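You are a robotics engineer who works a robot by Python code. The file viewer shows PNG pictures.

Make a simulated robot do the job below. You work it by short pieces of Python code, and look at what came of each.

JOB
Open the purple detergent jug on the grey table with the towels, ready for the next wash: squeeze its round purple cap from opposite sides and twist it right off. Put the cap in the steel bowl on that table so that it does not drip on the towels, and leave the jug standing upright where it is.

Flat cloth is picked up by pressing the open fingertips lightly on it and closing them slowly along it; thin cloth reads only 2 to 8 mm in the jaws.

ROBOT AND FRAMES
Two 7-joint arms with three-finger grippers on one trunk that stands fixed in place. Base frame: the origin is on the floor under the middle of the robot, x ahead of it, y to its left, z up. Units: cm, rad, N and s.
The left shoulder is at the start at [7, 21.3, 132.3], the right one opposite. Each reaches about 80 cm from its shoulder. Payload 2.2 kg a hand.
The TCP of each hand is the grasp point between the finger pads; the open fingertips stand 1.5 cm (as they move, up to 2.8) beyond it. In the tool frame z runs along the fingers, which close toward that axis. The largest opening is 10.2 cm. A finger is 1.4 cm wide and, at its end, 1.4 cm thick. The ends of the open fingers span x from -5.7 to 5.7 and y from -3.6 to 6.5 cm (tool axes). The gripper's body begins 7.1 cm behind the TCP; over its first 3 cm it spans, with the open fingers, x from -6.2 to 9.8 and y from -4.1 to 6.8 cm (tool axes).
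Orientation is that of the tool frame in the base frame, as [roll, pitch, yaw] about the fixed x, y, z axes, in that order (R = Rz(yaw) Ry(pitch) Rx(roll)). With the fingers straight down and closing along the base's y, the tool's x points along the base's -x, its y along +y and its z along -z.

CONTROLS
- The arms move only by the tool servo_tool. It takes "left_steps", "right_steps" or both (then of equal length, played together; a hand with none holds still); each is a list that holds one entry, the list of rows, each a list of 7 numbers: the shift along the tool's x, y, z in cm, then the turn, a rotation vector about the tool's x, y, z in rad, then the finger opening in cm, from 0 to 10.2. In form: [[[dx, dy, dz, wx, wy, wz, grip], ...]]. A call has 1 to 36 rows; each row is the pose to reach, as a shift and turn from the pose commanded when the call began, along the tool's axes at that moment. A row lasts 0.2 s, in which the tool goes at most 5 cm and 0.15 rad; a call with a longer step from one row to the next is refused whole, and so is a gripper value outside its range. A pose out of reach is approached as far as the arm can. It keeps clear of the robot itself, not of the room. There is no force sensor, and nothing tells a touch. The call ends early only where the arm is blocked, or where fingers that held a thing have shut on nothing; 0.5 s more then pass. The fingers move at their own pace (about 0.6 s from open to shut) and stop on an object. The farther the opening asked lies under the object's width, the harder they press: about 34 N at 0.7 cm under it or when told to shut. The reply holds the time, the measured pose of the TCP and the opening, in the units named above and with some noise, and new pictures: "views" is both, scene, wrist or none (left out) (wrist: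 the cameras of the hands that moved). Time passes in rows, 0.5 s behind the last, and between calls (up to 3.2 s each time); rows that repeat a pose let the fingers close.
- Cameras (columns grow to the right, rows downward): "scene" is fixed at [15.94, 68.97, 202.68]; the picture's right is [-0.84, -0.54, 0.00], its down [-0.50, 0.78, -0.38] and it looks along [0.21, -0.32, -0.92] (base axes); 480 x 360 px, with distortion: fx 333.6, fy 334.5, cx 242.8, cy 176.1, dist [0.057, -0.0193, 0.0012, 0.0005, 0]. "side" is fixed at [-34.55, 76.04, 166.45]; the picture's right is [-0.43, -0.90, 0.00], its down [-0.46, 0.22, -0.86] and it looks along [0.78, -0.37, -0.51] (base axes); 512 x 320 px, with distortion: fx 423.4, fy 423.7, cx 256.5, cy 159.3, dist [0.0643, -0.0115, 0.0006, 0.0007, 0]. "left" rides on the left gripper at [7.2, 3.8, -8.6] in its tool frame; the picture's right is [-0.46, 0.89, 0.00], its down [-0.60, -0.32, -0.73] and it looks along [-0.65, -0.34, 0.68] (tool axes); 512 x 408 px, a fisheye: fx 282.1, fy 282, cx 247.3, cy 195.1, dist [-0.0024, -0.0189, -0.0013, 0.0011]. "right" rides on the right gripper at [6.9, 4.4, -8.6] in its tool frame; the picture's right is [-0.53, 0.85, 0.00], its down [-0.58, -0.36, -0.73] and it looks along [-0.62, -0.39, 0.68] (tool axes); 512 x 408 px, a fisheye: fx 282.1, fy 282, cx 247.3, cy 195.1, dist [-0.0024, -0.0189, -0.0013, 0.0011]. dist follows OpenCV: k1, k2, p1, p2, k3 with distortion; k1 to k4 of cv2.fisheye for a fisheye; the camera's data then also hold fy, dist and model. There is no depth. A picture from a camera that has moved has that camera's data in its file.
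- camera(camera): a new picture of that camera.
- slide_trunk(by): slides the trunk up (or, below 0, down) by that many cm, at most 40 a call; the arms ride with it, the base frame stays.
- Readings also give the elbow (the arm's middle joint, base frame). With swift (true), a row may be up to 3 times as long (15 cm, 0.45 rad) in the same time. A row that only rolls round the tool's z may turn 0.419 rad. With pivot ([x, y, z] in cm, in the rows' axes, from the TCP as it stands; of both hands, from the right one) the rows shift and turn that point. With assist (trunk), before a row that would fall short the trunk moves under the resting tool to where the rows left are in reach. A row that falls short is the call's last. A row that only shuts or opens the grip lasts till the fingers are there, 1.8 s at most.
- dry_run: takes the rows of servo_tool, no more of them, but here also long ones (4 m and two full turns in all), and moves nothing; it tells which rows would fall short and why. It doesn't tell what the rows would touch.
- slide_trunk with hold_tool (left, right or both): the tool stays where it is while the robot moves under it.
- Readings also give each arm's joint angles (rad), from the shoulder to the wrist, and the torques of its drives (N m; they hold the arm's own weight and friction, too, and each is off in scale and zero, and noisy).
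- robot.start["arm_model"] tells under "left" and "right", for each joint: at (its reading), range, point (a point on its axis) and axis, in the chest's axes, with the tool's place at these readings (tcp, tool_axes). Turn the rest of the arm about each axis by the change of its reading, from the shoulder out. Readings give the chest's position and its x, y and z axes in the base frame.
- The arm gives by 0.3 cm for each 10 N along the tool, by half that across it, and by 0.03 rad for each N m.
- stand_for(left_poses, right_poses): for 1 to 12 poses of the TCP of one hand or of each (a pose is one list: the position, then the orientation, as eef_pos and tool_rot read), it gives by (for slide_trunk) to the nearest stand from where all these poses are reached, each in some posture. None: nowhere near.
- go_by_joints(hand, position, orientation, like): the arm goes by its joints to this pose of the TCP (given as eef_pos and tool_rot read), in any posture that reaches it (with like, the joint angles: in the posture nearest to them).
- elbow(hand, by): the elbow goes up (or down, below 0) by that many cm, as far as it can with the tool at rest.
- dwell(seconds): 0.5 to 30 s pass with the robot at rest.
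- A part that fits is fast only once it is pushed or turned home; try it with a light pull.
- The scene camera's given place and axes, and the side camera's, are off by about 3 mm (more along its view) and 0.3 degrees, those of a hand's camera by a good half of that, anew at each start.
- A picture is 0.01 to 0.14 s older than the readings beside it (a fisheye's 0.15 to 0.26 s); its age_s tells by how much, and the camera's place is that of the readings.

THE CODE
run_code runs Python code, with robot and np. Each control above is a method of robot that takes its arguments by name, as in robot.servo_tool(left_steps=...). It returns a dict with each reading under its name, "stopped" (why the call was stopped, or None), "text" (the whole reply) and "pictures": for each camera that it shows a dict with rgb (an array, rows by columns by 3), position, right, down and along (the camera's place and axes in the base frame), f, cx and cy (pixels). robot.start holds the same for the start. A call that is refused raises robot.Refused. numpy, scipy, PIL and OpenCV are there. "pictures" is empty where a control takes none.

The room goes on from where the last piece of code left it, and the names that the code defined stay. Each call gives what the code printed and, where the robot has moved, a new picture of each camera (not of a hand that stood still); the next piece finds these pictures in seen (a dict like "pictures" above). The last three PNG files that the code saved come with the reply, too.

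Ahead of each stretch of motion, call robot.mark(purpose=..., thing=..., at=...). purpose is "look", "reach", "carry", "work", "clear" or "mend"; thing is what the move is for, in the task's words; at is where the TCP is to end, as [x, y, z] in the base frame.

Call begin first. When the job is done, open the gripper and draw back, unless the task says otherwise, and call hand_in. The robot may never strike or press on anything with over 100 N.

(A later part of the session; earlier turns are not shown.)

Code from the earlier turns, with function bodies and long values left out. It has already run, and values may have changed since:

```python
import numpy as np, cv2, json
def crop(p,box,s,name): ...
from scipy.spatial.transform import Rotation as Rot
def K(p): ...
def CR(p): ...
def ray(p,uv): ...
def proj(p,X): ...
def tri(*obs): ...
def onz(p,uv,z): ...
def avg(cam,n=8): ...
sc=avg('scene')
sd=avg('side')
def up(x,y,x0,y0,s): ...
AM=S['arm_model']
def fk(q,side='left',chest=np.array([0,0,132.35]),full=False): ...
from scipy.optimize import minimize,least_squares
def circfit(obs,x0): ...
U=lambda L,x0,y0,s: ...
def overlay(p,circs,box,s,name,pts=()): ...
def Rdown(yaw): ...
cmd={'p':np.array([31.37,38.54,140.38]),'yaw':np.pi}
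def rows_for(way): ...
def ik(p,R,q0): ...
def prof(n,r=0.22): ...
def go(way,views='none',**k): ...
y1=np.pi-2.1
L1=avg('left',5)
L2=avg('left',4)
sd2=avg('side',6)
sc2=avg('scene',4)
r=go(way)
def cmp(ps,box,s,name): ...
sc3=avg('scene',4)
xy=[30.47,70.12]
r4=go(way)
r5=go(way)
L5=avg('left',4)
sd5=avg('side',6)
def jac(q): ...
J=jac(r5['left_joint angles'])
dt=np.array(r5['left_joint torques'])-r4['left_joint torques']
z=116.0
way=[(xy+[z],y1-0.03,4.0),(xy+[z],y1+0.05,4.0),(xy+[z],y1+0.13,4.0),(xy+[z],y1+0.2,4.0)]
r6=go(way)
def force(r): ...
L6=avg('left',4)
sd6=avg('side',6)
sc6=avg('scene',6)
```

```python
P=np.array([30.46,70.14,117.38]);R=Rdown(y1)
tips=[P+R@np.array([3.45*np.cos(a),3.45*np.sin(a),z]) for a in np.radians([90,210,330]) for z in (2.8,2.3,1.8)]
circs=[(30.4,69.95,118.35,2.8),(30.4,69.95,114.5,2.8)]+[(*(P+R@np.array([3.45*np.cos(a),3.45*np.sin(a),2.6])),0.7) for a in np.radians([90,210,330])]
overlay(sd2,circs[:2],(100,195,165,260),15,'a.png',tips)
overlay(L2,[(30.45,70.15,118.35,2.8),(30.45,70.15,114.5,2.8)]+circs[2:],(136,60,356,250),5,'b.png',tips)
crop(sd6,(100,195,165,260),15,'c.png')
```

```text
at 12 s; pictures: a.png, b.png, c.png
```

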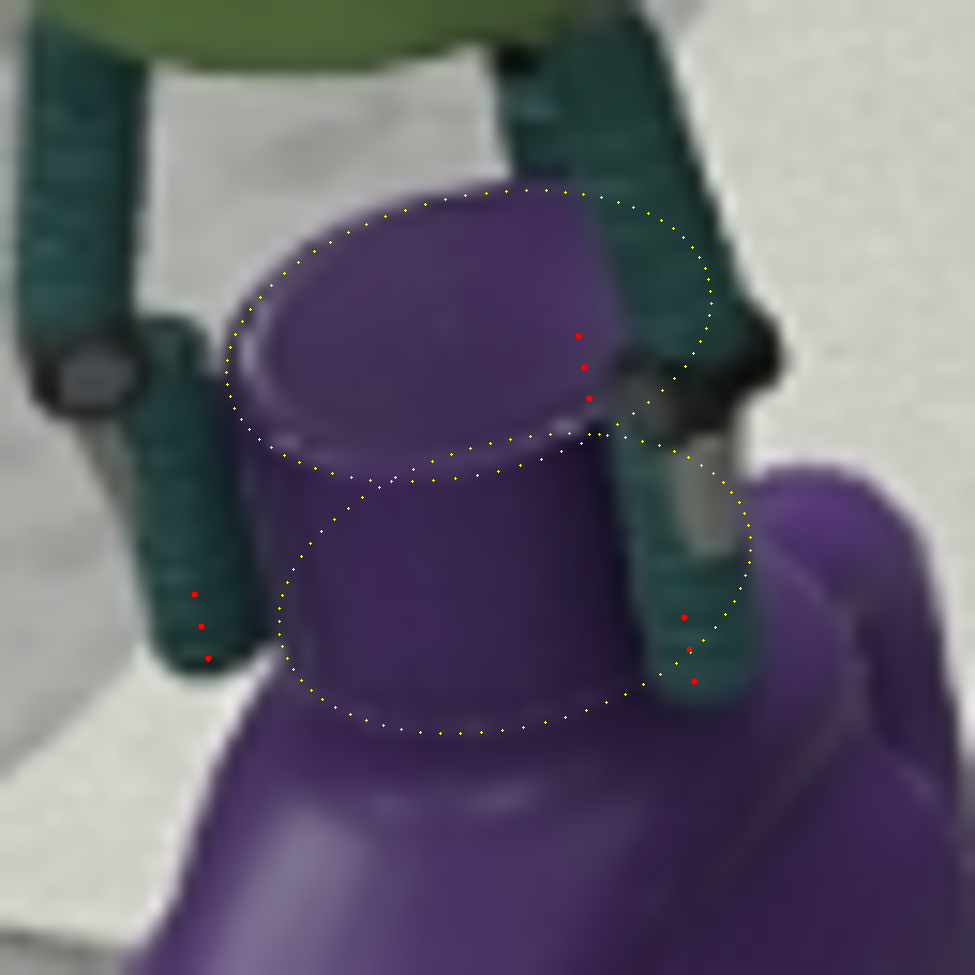

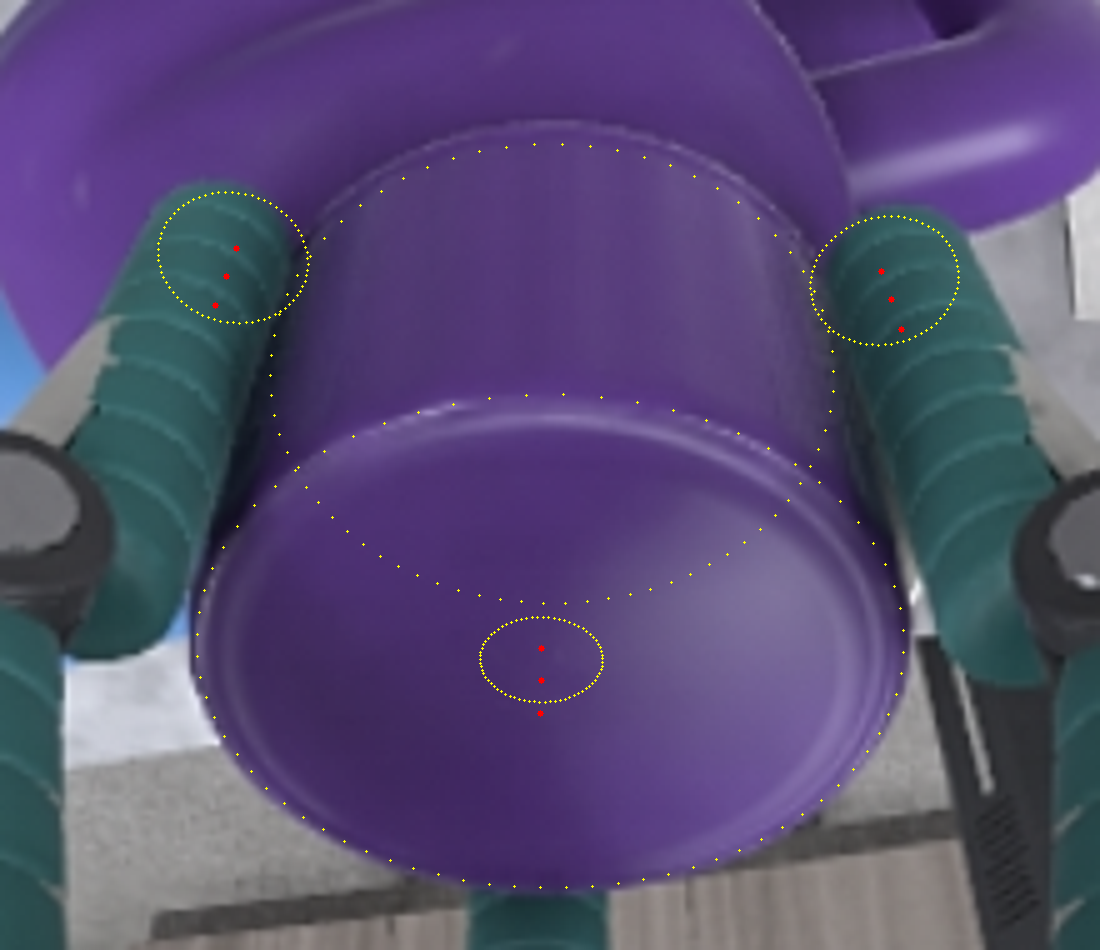

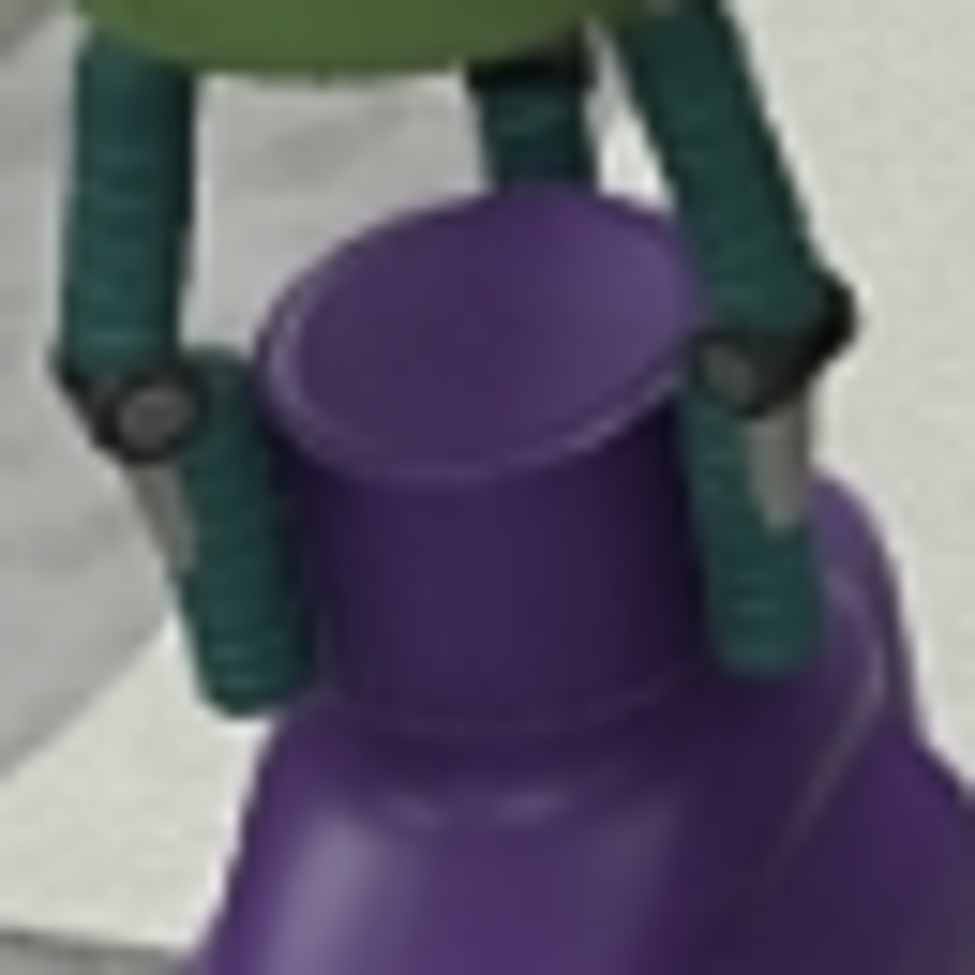

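```python
C={'left':[cmd['p'].copy(),Rdown(cmd['yaw']),4.0],'right':[np.array([34.38,6.23,140.54]),Rdown(np.pi),10.0]}
def rows2(side,way):
    p0,R0,_=C[side];out=[];prev=np.zeros(3)
    for p,R,g in way:
        v=Rot.from_matrix(R0.T@R).as_rotvec();n=np.linalg.norm(v)
        if n>1e-9:
            alt=v*(n-2*np.pi)/n
            if np.linalg.norm(alt-prev)<np.linalg.norm(v-prev): v=alt
        prev=v;out.append([*(R0.T@(np.array(p)-p0)).tolist(),*v.tolist(),float(g)])
    return out
def mv(left=None,right=None,dry=False,**k):
    a={}
    if left: a['left_steps']=[rows2('left',left)]
    if right: a['right_steps']=[rows2('right',right)]
    if dry: print(robot.dry_run(**a)['text']);return
    r=robot.servo_tool(**a,**k)
    for s,w in (('left',left),('right',right)):
        if w: C[s]=[np.array(w[-1][0],float),w[-1][1],w[-1][2]]
    print('\n'.join(l for l in r['text'].split('\n') if right or not l.startswith('right')));return r
ax=np.array([0.917,-0.4,0])
def tilt(t): return Rot.from_rotvec(ax*t).as_matrix()
p0=C['left'][0].copy();pp=np.array([30.74,70.56,114.8])
robot.mark(purpose='work',thing='press the jug down by its round purple cap and twist',at=[30.2,69.8,117.4])
r7=mv([(p0+(pp-p0)*a,tilt(-0.018*a)@Rdown(y1+0.2),0) for a in (.35,.7,1)])
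print(force(r7))
for x in (r,r4,r5,r6,r7): print(Rot.from_matrix(fk(x['left_joint angles'])[1]).as_euler('xyz').round(4),fk(x['left_joint angles'])[0].round(2))
L7=avg('left',4);sd7=avg('side',6)
cmp([L6,L7],(106,0,406,330),2,'a.png');cmp([sd6,sd7],(70,160,200,320),5,'b.png')
```

```text
time: 12.8
left_eef_pos: [30.51, 69.94, 117.4]
left_tool_rot: [-3.139, 0.002, 1.232]
left_gripper_width: 5.35
left_joint angles: [-0.297, 1.785, 0.08, 0.829, 1.871, -1.562, -2.615]
left_joint torques: [-3.05, -0.21, -0.23, 1.33, 1.13, 1.99, -0.04]
left_elbow: [11.49, 50.81, 137.91]
left joints allow a turn about the tool's z of: [0.349, -5.76]
trunk travel left (down, up): [-86.1, 7.9]
chest position: [-0.56, -0.89, 132.33]
chest axes: [[1.0, 0.0, 0.0047], [0.0, 1.0, 0.0074], [-0.0047, -0.0074, 1.0]]
(array([ -7.13, -17.6 ,  -6.45,   2.79,   0.98,   1.95,   0.33]), np.float64(-34.0))
[-3.1401 -0.005   1.329 ] [ 30.5   70.22 117.39]
[-3.1405 -0.0062  0.9907] [ 30.54  70.18 117.4 ]
[-3.1416 -0.0093  0.9915] [ 30.47  70.26 117.13]
[-3.1398 -0.0033  1.2261] [ 30.46  70.17 117.  ]
[-3.1337  0.0117  1.2314] [ 30.89  70.69 116.72]
at 13 s; pictures: scene, right, side, a.png, b.png
```

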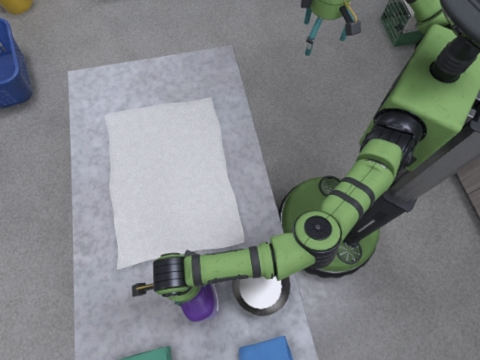

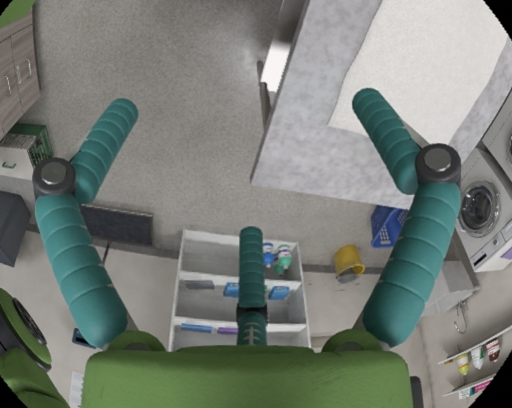

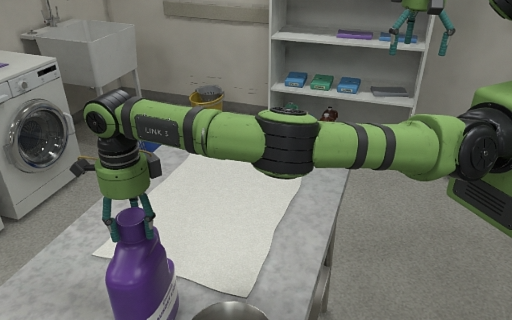

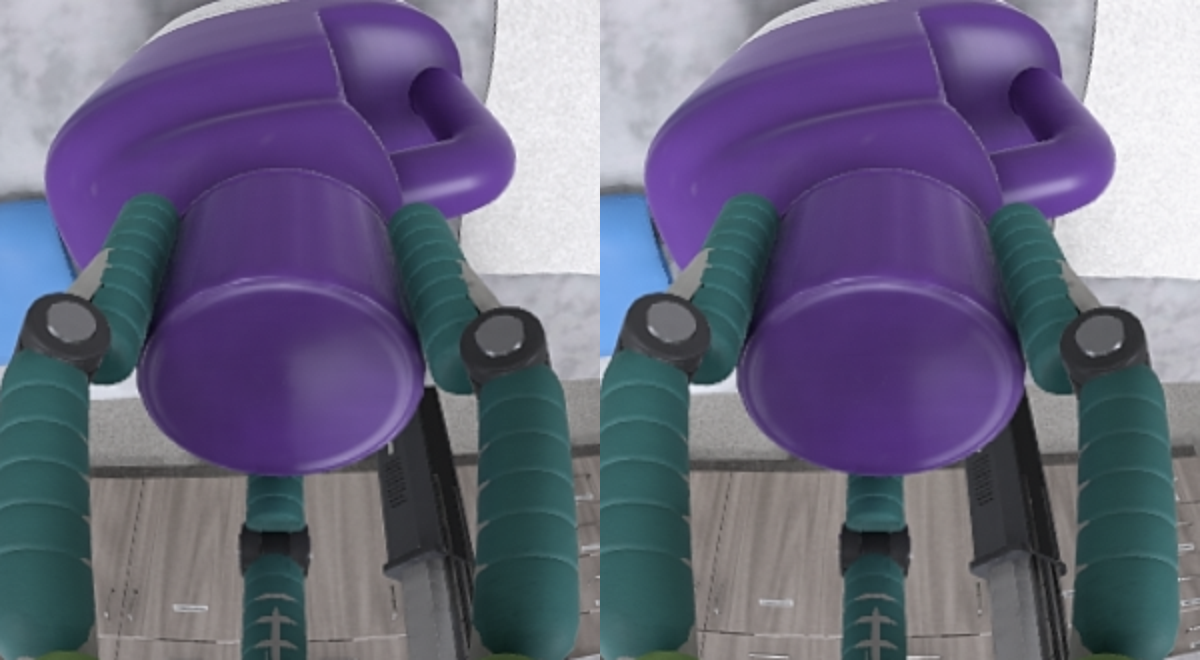

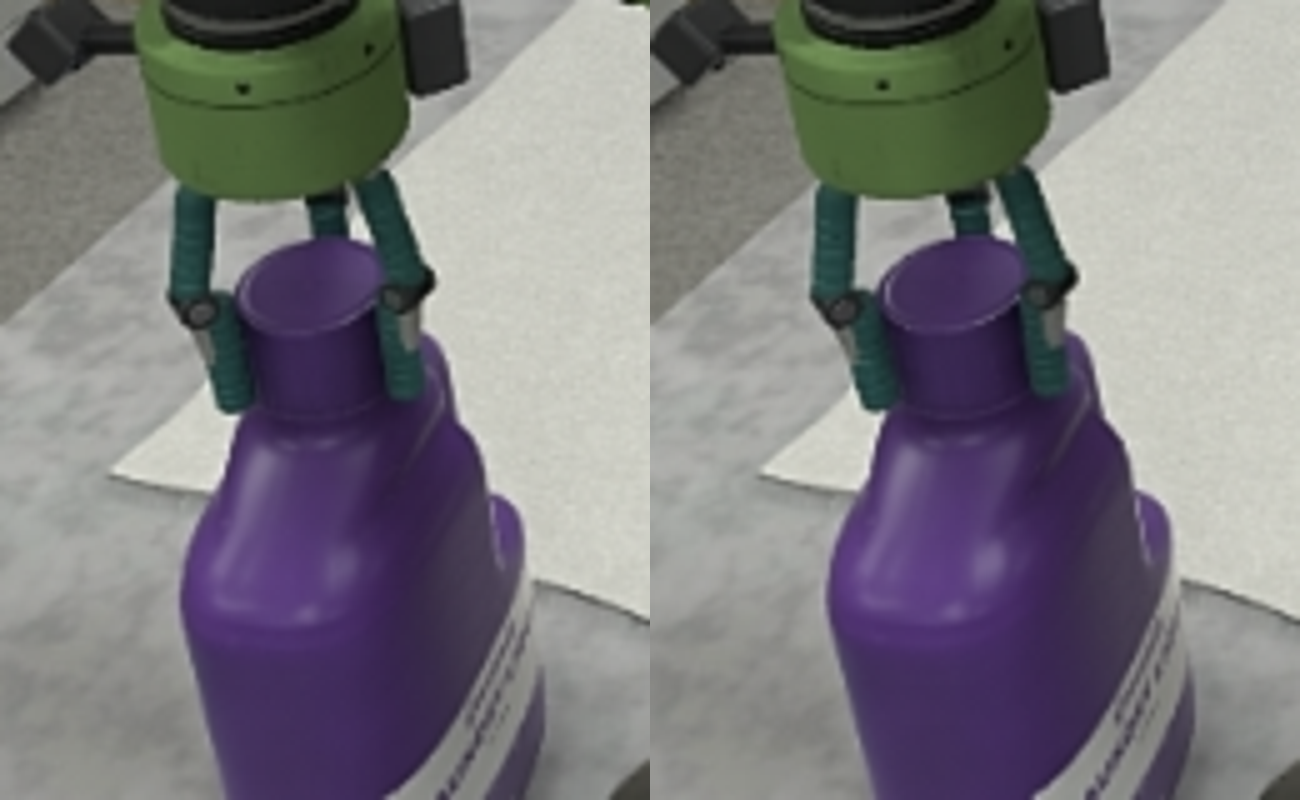

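```python
pp=np.array([30.55,70.52,114.7])
r8=mv([(pp,tilt(-0.018)@Rdown(y1+0.2+a),0) for a in (.06,.18)])
print(force(r8))
for x in (r8,): print(Rot.from_matrix(fk(x['left_joint angles'])[1]).as_euler('xyz').round(4),fk(x['left_joint angles'])[0].round(2),y1+.38)
L8=avg('left',4);sd8=avg('side',6)
cmp([L7,L8],(106,0,406,330),2,'a.png');cmp([sd7,sd8],(70,160,200,320),5,'b.png')
```

```text
time: 13.7
left_eef_pos: [30.72, 69.62, 117.3]
left_tool_rot: [3.141, -0.004, 1.398]
left_gripper_width: 5.35
left_joint angles: [-0.232, 1.77, 0.051, 0.857, 1.843, -1.562, -2.429]
left_joint torques: [-3.5, -0.65, -2.84, -0.98, -0.92, 1.35, 0.39]
left_elbow: [11.18, 51.07, 137.68]
left joints allow a turn about the tool's z of: [0.524, -5.585]
trunk travel left (down, up): [-86.1, 7.9]
chest position: [-0.39, -0.93, 132.29]
chest axes: [[1.0, -0.0001, 0.0028], [0.0001, 1.0, 0.008], [-0.0028, -0.008, 1.0]]
(array([ -7.58, -18.04,  -9.06,   0.48,  -1.07,   1.31,   0.76]), np.float64(-36.3))
[3.1392 0.0048 1.3996] [ 31.01  70.55 116.74] 1.421592653589793
at 14 s; pictures: scene, left, side, a.png, b.png
```

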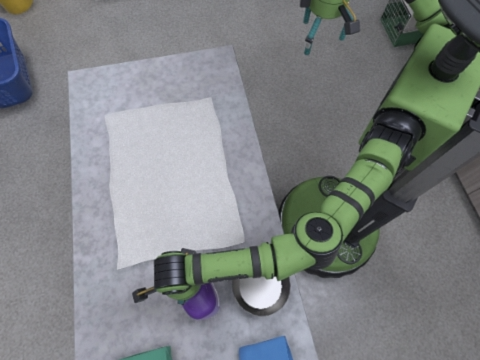

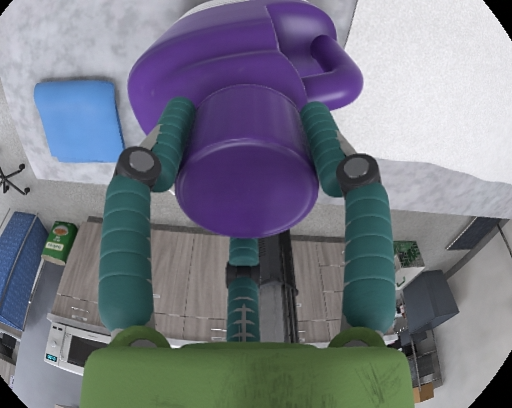

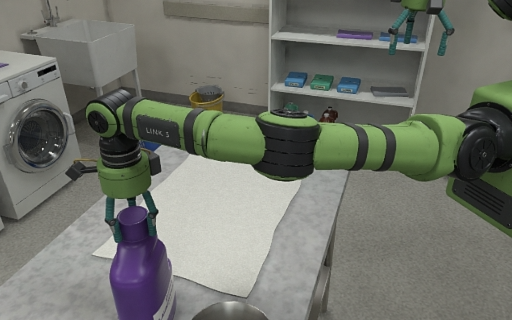

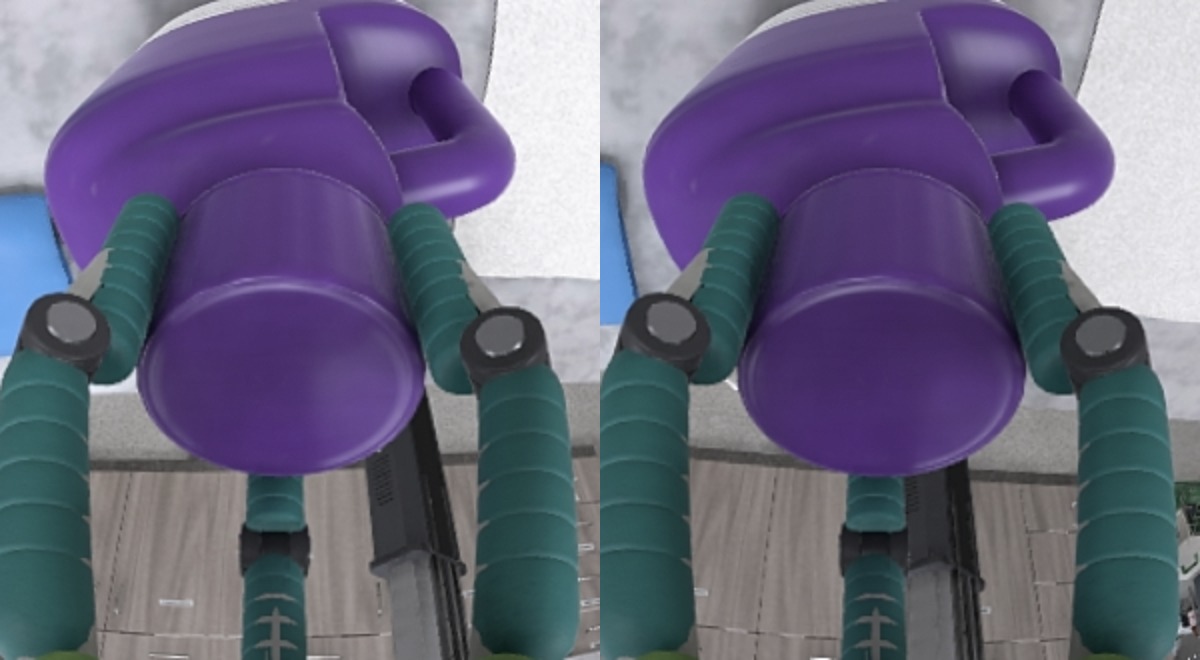

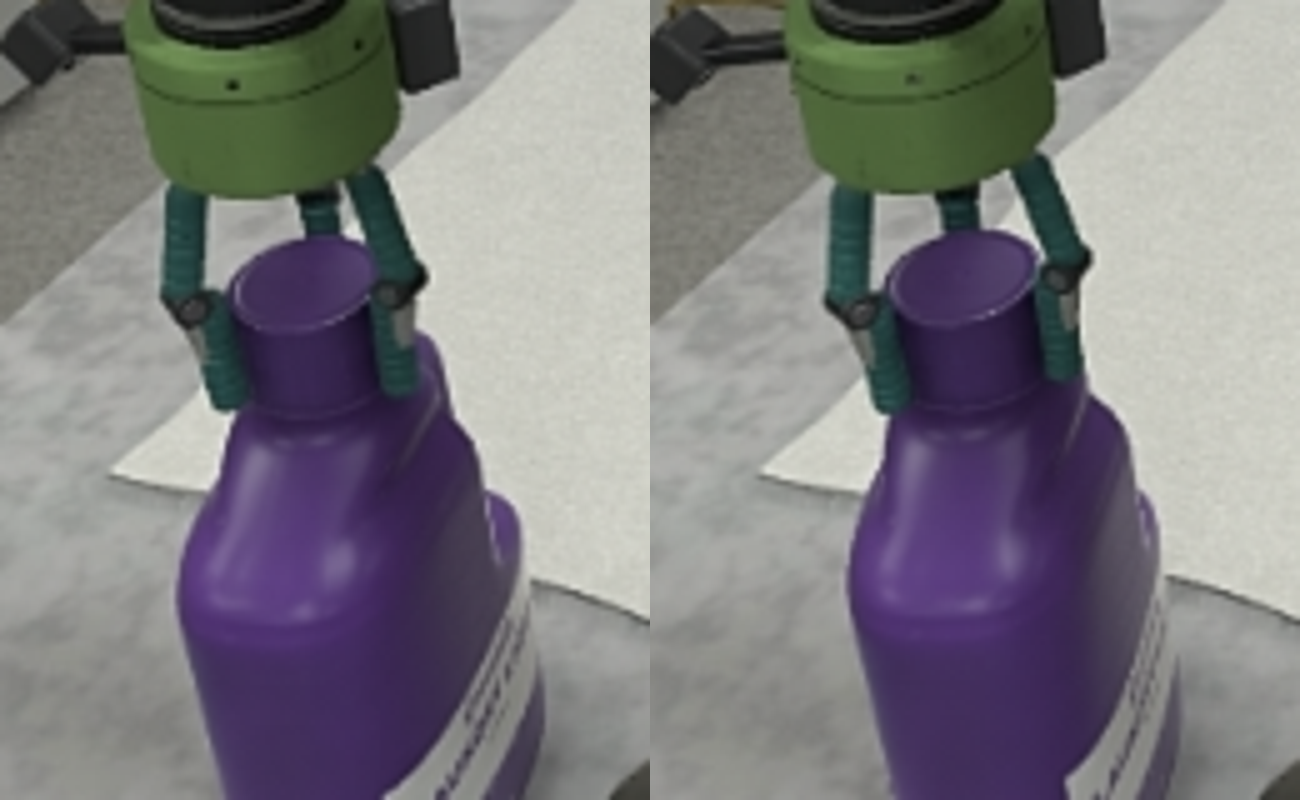

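```python
O=np.array([30.45,70.15,0])
hc=tri((L1,up(765,215,130,0,4)),(L2,up(715,232,106,0,3)),(sd,up(795,432,100,200,14)));print('handle corner',hc)
print('handle foot',tri((L1,up(700,130,130,0,4)),(L2,up(650,135,106,0,3)),(sc,up(315,200,170,252,14)+[-1,0.7])))
ang=np.arctan2(hc[0][1]-O[1],hc[0][0]-O[0]);print(np.degrees(ang))
ang=np.radians(-44);u=np.array([np.cos(ang),np.sin(ang),0]);v=np.array([-u[1],u[0],0])
def onmid(p,uv,off=0):
    d=ray(p,uv);t=((O-p['position'])@v+off)/(d@v);X=p['position']+t*d;return np.round([(X-O)@u,X[2]],1)
for n,p,uv in [('foot L1',L1,up(700,130,130,0,4)),('foot L2',L2,up(650,135,106,0,3)),('corner L1',L1,up(765,215,130,0,4)),('corner L2',L2,up(715,232,106,0,3)),('root L1',L1,up(635,258,130,0,4))]: print(n,onmid(p,uv))
def jugpts(O,ang,a=8,b=4.7):
    u=np.array([np.cos(ang),np.sin(ang),0]);v=np.array([-u[1],u[0],0]);P=[]
    for z in (89.7,101.5):
        for t in np.linspace(0,2*np.pi,40): P.append(O+u*a*np.sign(np.cos(t))*abs(np.cos(t))**.55+v*b*np.sign(np.sin(t))*abs(np.sin(t))**.55+[0,0,z])
    for z in np.arange(102,110.1,1): P.append(O+u*6.6+[0,0,z])
    return P
P=jugpts(O,ang)
overlay(sd,[],(90,195,200,320),8,'a.png',P);overlay(sc,[],(165,250,230,330),12,'b.png',np.array(P)+[.4,.13,0]);overlay(L2,[],(106,0,406,200),4,'c.png',P)
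```

```text
handle corner (array([ 35.08,  65.5 , 109.6 ]), [array([1.8, 0.5]), array([3.2, 2.5]), array([-1.5,  1.4])])
handle foot (array([ 35.34,  66.16, 104.08]), [array([ 1.7, -0.9]), array([0.3, 0.8]), array([0.1, 0.7])])
-45.12348209225175
foot L1 [  6.3 102.4]
foot L2 [  6.6 102.3]
corner L1 [  6.4 109.8]
corner L2 [  6.4 109.4]
root L1 [  3.5 111. ]
at 14 s; pictures: a.png, b.png, c.png
```

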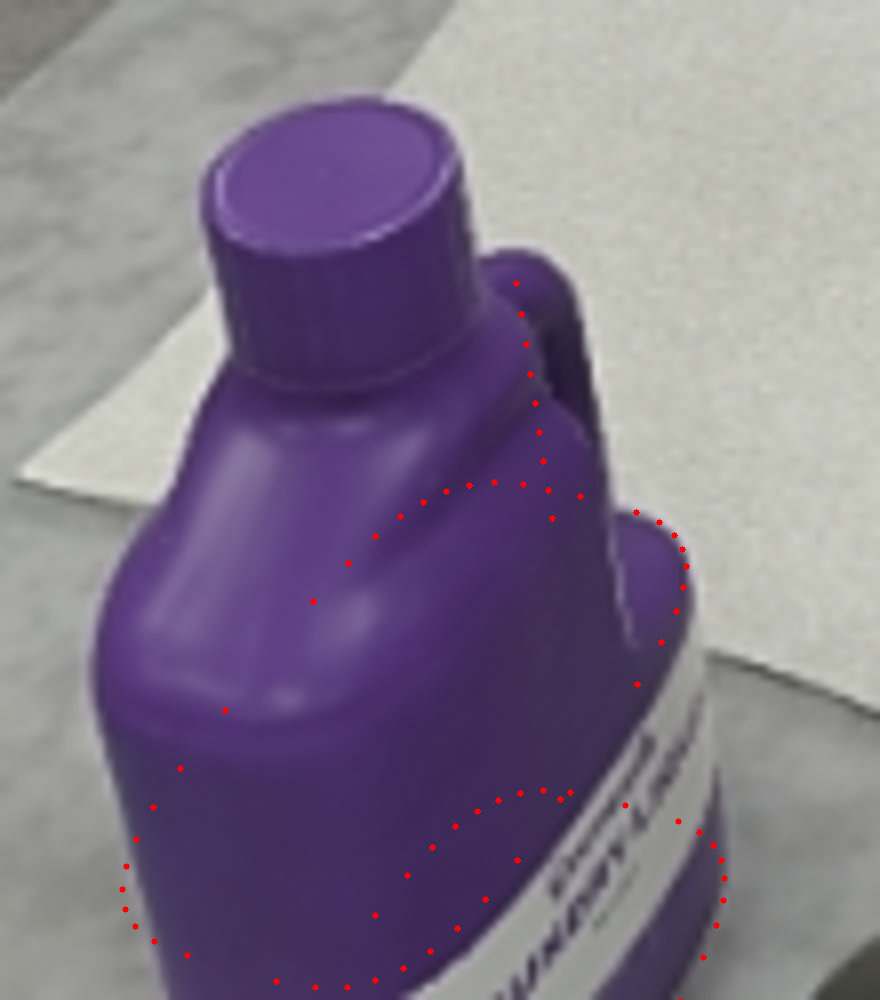

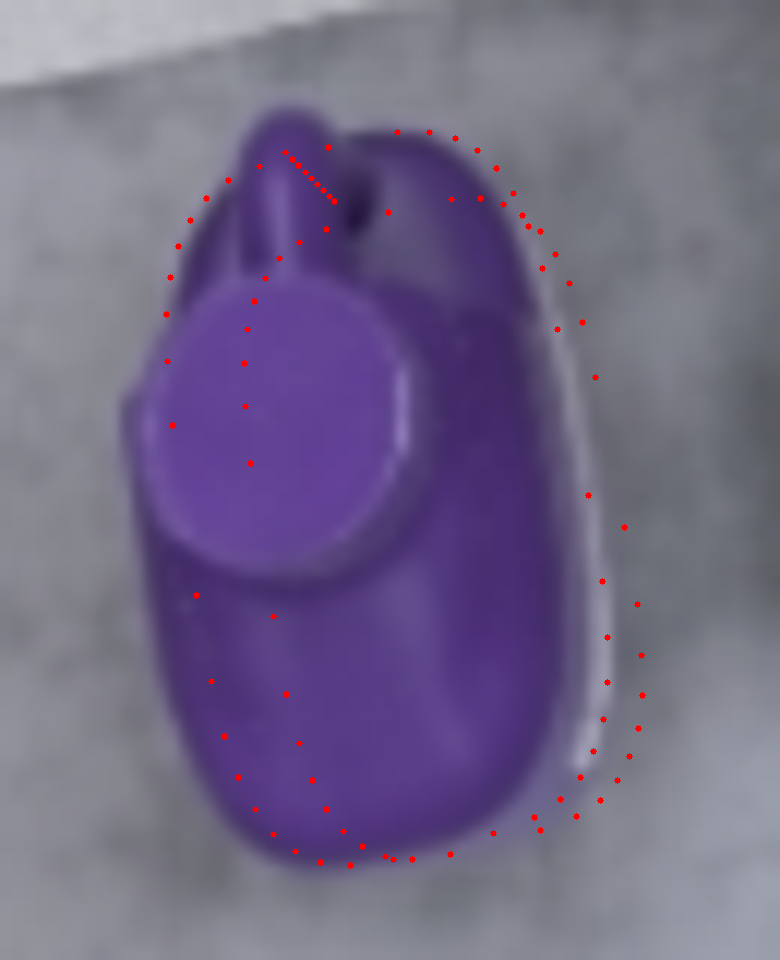

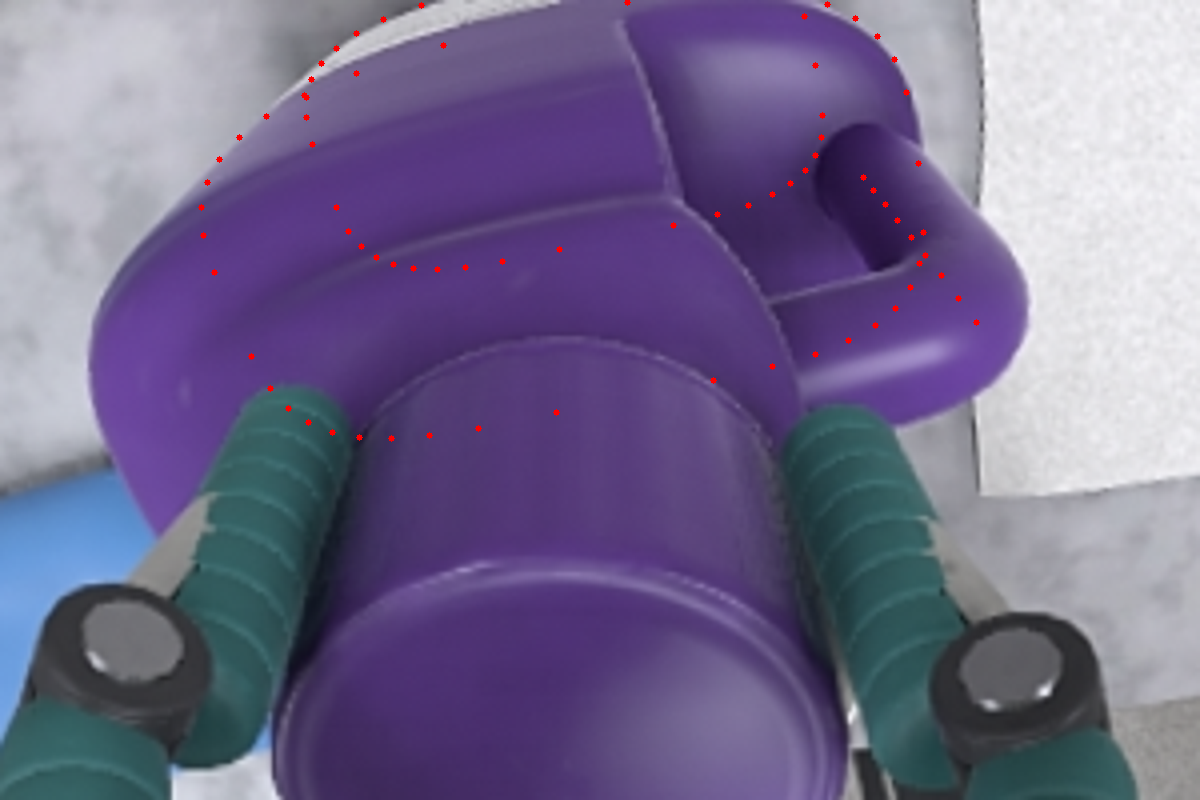

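```python
from scipy.spatial.transform import Slerp
def ik2(side,p,R,q0,chest=np.array([0,0,132.35])):
    lo,hi=np.array(AM[side]['range']).T
    def f(q):
        P,RR=fk(q,side,chest);return np.r_[(P-p),30*Rot.from_matrix(RR@R.T).as_rotvec(),0.1*(q-q0)]
    s=least_squares(f,np.clip(q0,lo+1e-3,hi-1e-3),bounds=(lo,hi));return s.x,np.linalg.norm(s.fun[:6])
def Rside(az,pitch,upx):
    z=np.array([np.cos(az)*np.cos(pitch),np.sin(az)*np.cos(pitch),-np.sin(pitch)])
    x=np.array([0,0,1.])*upx;x=x-z*(x@z);x/=np.linalg.norm(x);return np.c_[x,np.cross(z,x),z]
def sl(R0,R1,a): return R0@Rot.from_rotvec(Rot.from_matrix(R0.T@R1).as_rotvec()*a).as_matrix()
def bez(P,a):
    P=[np.array(p,float) for p in P]
    while len(P)>1: P=[P[i]*(1-a)+P[i+1]*a for i in range(len(P)-1)]
    return P[0]
for T in [np.array([29.,38.7,0]),np.array([32,35.7,0])]:
  ua=np.radians(-60);H=T+6.6*np.array([np.cos(ua),np.sin(ua),0])+[0,0,106.7]
  for az in (100,115):
   for pitch in (0,15):
    for upx in (1,-1):
        RR=Rside(np.radians(az),np.radians(pitch),upx);tg=H-RR[:,2]*1.0-RR[:,1]*.6;pre=tg-RR[:,2]*8
        q=np.array(r8['right_joint angles']);em=0
        way=[(bez([C['right'][0],pre-RR[:,2]*8+[0,0,4],pre],a),sl(C['right'][1],RR,a),10-4*a) for a in prof(22)]+[(pre+(tg-pre)*a,RR,6) for a in (.5,1)]
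        for p,R,g in way[::2]+way[-1:]:
            q,e=ik2('right',p,R,q);em=max(em,e)
        print(T,az,pitch,upx,'rot',round(Rot.from_matrix(C['right'][1].T@RR).magnitude(),2),q.round(2),round(em,2),round(e,2),fk(q,'right',full=True)[2][3].round(0));
        print('    ',robot.dry_run(right_steps=[rows2('right',way)])['text'][:300].replace('\n',' | '))
```

```text
[29.  38.7  0. ] 100 0 1 rot 2.0 [ 0.58 -0.13 -1.22  1.27 -1.13  0.55 -1.5 ] 0.0 0.0 [ 24. -15. 108.]
     every row is in reach
[29.  38.7  0. ] 100 0 -1 rot 2.2 [ 1.   -0.12 -1.77  1.21 -2.86 -0.4  -2.4 ] 0.0 0.0 [ 32. -15. 116.]
     every row is in reach
[29.  38.7  0. ] 100 15 1 rot 1.84 [ 0.88 -0.09 -1.47  1.41 -1.51  0.41 -0.8 ] 0.0 0.0 [ 30. -16. 113.]
     every row is in reach
[29.  38.7  0. ] 100 15 -1 rot 2.07 [ 1.33 -0.18 -2.    1.36 -2.38 -0.2  -2.54] 0.0 0.0 [ 35. -13. 124.]
     every row is in reach
[29.  38.7  0. ] 115 0 1 rot 1.86 [ 0.73 -0.26 -1.2   0.92 -0.92  0.94 -1.69] 0.0 0.0 [ 27. -11. 112.]
     every row is in reach
[29.  38.7  0. ] 115 0 -1 rot 2.36 [ 1.23 -0.37 -2.2   0.82 -2.5  -0.92 -2.34] 0.0 0.0 [ 32.  -8. 122.]
     every row is in reach
[29.  38.7  0. ] 115 15 1 rot 1.68 [ 0.89 -0.2  -1.35  1.12 -1.12  0.8  -1.31] 0.0 0.0 [ 30. -12. 115.]
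     every row is in reach
[29.  38.7  0. ] 115 15 -1 rot 2.26 [ 1.51 -0.4  -2.34  1.03 -2.36 -0.72 -2.28] 0.52 0.0 [ 34.  -8. 129.]
     right hand would fall short: row 15, 16, 17, 18, 19, 20, 21, 22, 23, 24 (row 15: joint 7 at its end (1 is at the shoulder); short by 0.3 cm and 0.017 rad; another posture of the arm reaches the last pose; with assist the robot looks for a place from which the rows are in reach)
[32.  35.7  0. ] 100 0 1 rot 2.0 [ 0.62 -0.07 -1.19  1.27 -1.05  0.62 -1.54] 0.0 0.0 [ 25. -17. 109.]
     every row is in reach
[32.  35.7  0. ] 100 0 -1 rot 2.2 [ 1.09 -0.06 -1.84  1.21 -2.74 -0.49 -2.44] 0.0 0.0 [ 33. -17. 118.]
     every row is in reach
[32.  35.7  0. ] 100 15 1 rot 1.84 [ 0.88 -0.01 -1.41  1.42 -1.38  0.48 -0.95] 0.0 0.0 [ 30. -18. 113.]
     every row is in reach
[32.  35.7  0. ] 100 15 -1 rot 2.07 [ 1.46 -0.15 -2.15  1.36 -2.16 -0.36 -2.64] 0.0 0.0 [ 36. -15. 127.]
     every row is in reach
[32.  35.7  0. ] 115 0 1 rot 1.86 [ 0.77 -0.2  -1.17  0.9  -0.87  1.01 -1.71] 0.0 0.0 [ 28. -13. 112.]
     every row is in reach
[32.  35.7  0. ] 115 0 -1 rot 2.36 [ 1.26 -0.31 -2.23  0.79 -2.5  -1.01 -2.31] 0.0 0.0 [ 33. -10. 122.]
     every row is in reach
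[32.  35.7  0. ] 115 15 1 rot 1.68 [ 0.91 -0.14 -1.31  1.1  -1.07  0.87 -1.37] 0.0 0.0 [ 31. -14. 115.]
     every row is in reach
[32.  35.7  0. ] 115 15 -1 rot 2.26 [ 1.54 -0.35 -2.41  1.02 -2.34 -0.82 -2.28] 2.19 0.0 [ 35.  -9. 129.]
     right hand would fall short: row 15, 16, 17, 18, 19, 20, 21, 22, 23, 24 (row 15: joint 7 at its end (1 is at the shoulder); short by 1.4 cm and 0.122 rad; another posture of the arm reaches the last pose; with assist the robot looks for a place from which the rows are in reach)
at 14 s; pictures: scene, side
```

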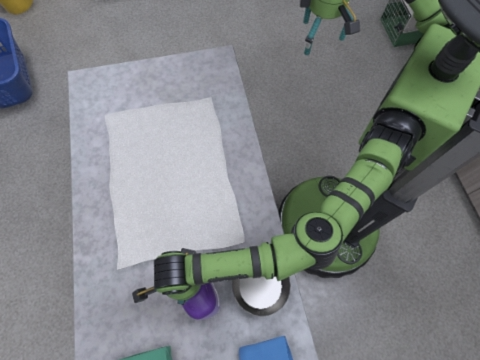

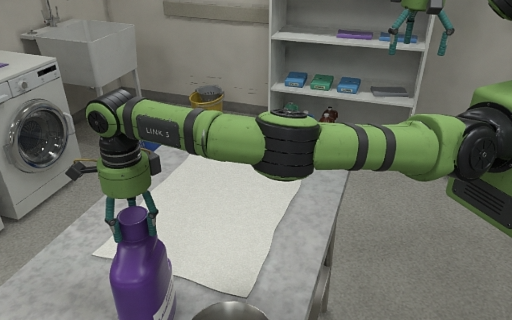

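```python
T=np.array([29.5,38.2,117.4])
robot.mark(purpose='carry',thing='purple detergent jug, into reach of the right hand so that it can be held',at=T.tolist())
p0,R0_,_=C['left'];pn=np.array([30.72,69.65,117.4]);Rn=Rdown(1.398)
way=[(p0+(pn-p0)*a,sl(R0_,Rn,a),0) for a in (.3,.65,1)]+[(pn+d,Rdown(1.398-y),0) for d,y in (([0,0,.9],0),([0,0,2.0],.02),([.2,-.1,3.0],.06),([.4,-.3,3.6],.1))]
r9=mv(way);print(force(r9))
L9=avg('left',2)
cmp([L2,L9],(106,0,406,330),2,'a.png')
```

```text
time: 16.3
left_eef_pos: [31.07, 69.31, 121.55]
left_tool_rot: [-3.14, -0.005, 1.3]
left_gripper_width: 0.0
left_joint angles: [-0.103, 1.813, 0.044, 0.895, 1.796, -1.67, -2.487]
left_joint torques: [2.48, 12.18, 4.11, -0.57, 0.9, -0.26, -0.1]
left_elbow: [10.22, 50.69, 139.3]
left joints allow a turn about the tool's z of: [0.524, -5.76]
trunk travel left (down, up): [-86.1, 7.9]
chest position: [-0.03, -0.2, 132.3]
chest axes: [[1.0, 0.0, 0.0002], [0.0, 1.0, 0.001], [-0.0002, -0.001, 1.0]]
(array([-1.6 , -5.21, -2.11,  0.89,  0.75, -0.3 ,  0.27]), np.float64(-9.9))
at 16 s; pictures: scene, right, left, side, a.png
```

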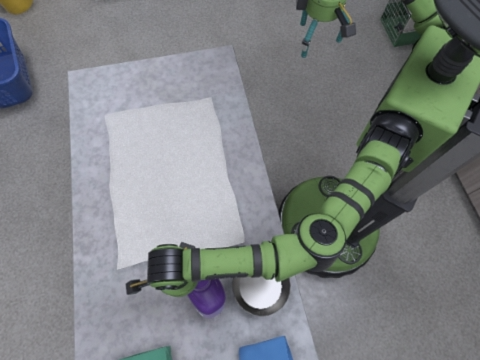

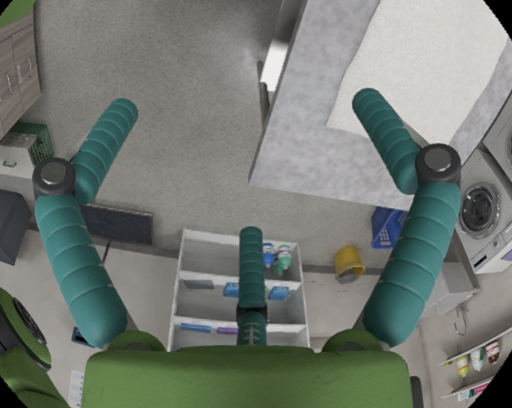

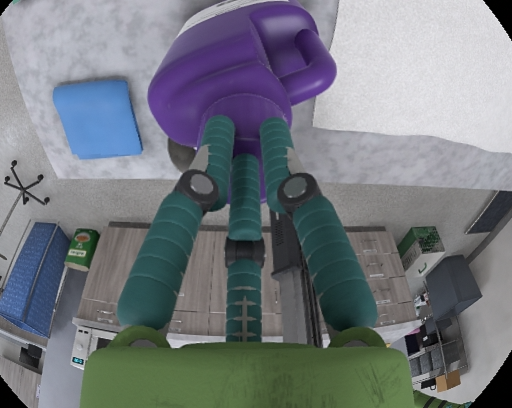

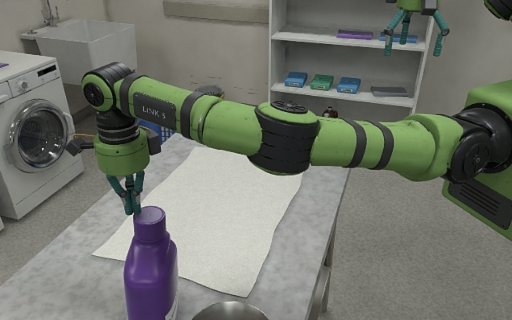

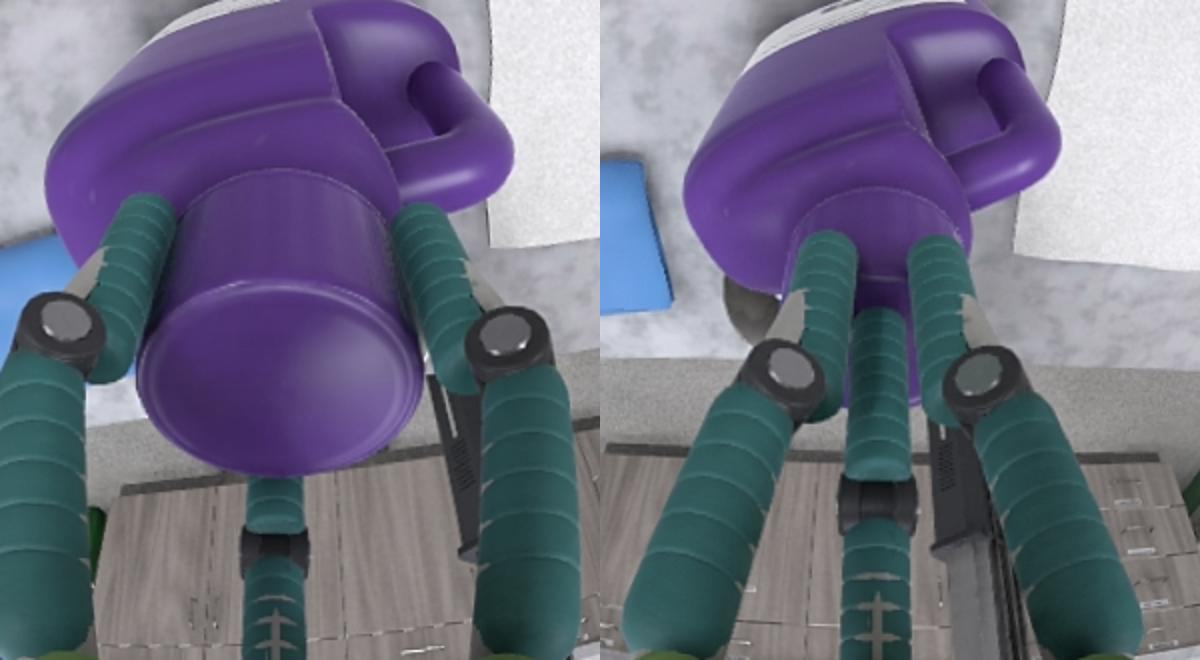

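```python
print(r9['stopped'])
L9=avg('left',4);sd9=avg('side',8);sc9=avg('scene',8)
crop(sd9,(90,160,210,320),7,'a.png');crop(sc9,(160,260,250,330),11,'b.png');crop(L9,(126,0,366,260),4,'c.png')
```

```text
None
at 16 s; pictures: a.png, b.png, c.png
```

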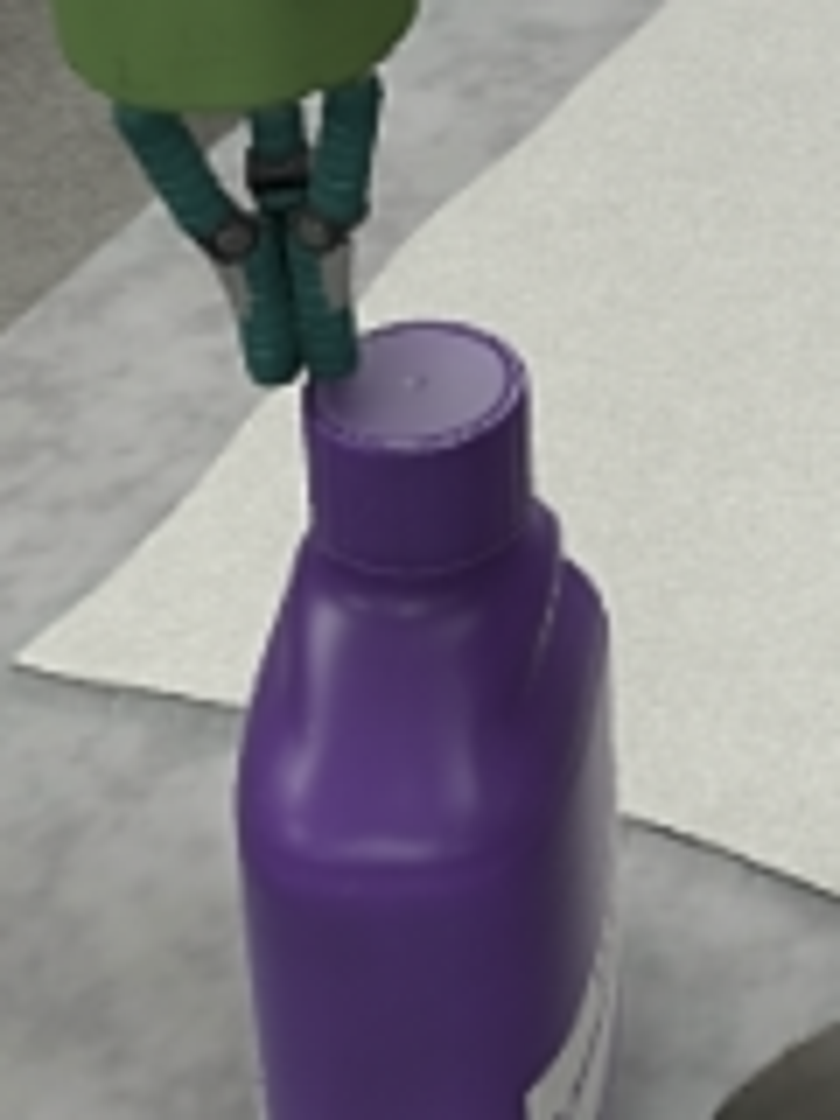

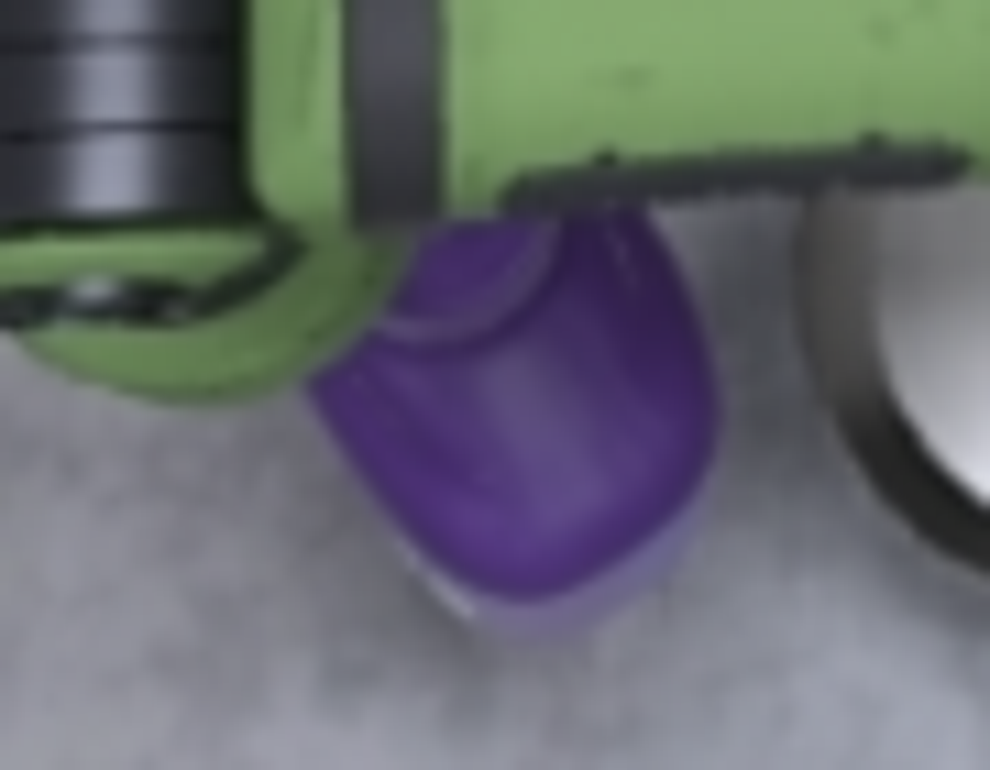

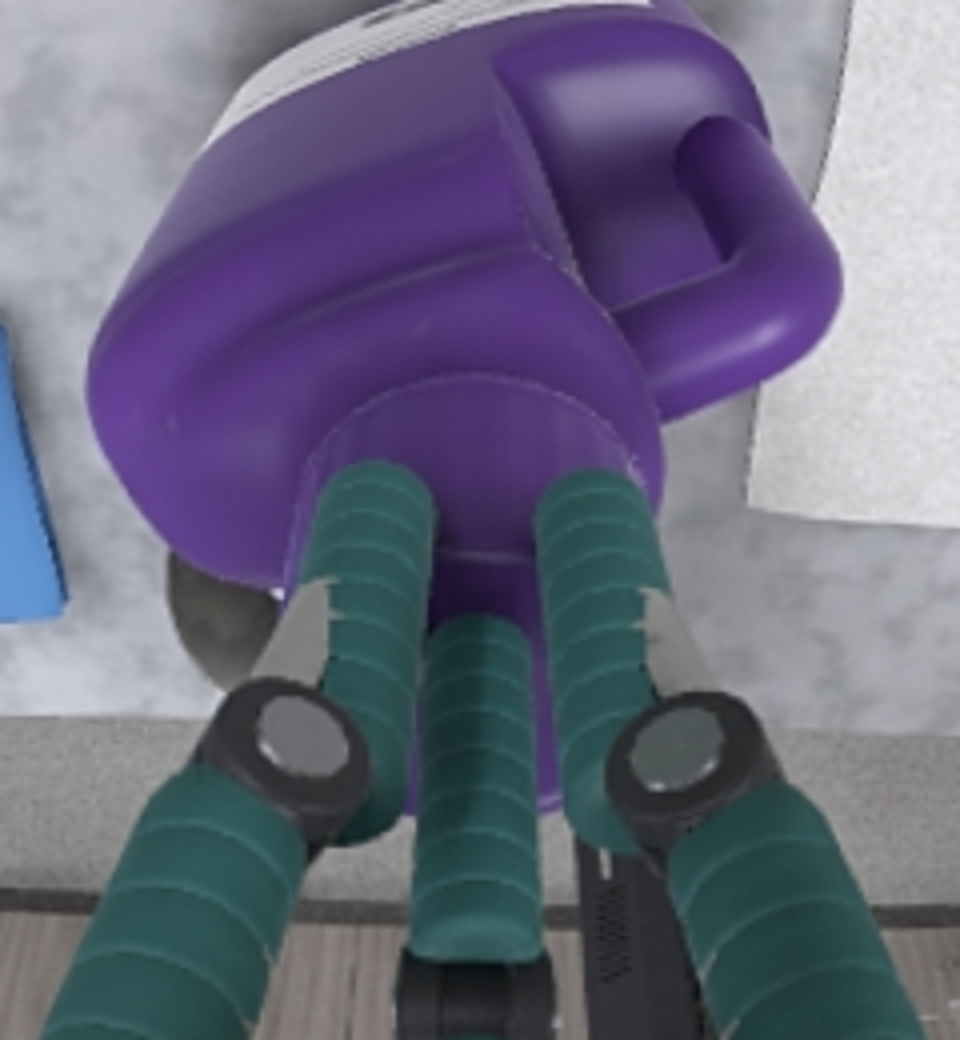

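```python
print(onz(sd9,up(415,381,90,160,7),118.7),onz(sc9,up(430,195,160,260,11),118.7))
robot.mark(purpose='mend',thing='let the leaning detergent jug back down upright',at=[31.3,70.6,122.8])
R9=C['left'][1]
way=[([31.3,69.8,121.0],R9,0),([31.55,70.4,120.9],R9,0),([31.8,71.0,120.8],R9,0),([32.0,71.5,120.8],R9,0),([32.1,71.8,121.0],R9,0),([32.0,71.7,121.8],R9,0),([31.7,71.2,122.6],R9,0),([31.3,70.6,122.8],R9,4),([31.0,70.0,122.8],R9,8.5)]
r10=mv(way);print(force(r10))
L10=avg('left',4);sd10=avg('side',6);sc10=avg('scene',4)
crop(sd10,(90,160,210,320),6,'a.png');crop(L10,(126,0,366,260),4,'c.png')
```

```text
[ 29.25286951  66.94064255 118.7       ] [ 29.5622801   67.48065653 118.7       ]
time: 18.9
left_eef_pos: [30.87, 69.92, 122.9]
left_tool_rot: [3.141, -0.003, 1.3]
left_gripper_width: 8.28
left_joint angles: [-0.182, 1.845, 0.103, 0.826, 1.829, -1.688, -2.532]
left_joint torques: [4.77, 17.07, 5.77, -1.9, 0.15, 0.29, -0.14]
left_elbow: [11.59, 50.18, 140.1]
left joints allow a turn about the tool's z of: [0.349, -5.76]
trunk travel left (down, up): [-86.1, 7.9]
chest position: [0.01, 0.03, 132.32]
chest axes: [[1.0, 0.0, 0.0001], [0.0, 1.0, 0.0002], [-0.0001, -0.0002, 1.0]]
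(array([ 0.69, -0.32, -0.45, -0.44,  0.  ,  0.25,  0.23]), np.float64(-0.2))
at 19 s; pictures: scene, left, side, a.png, c.png
```

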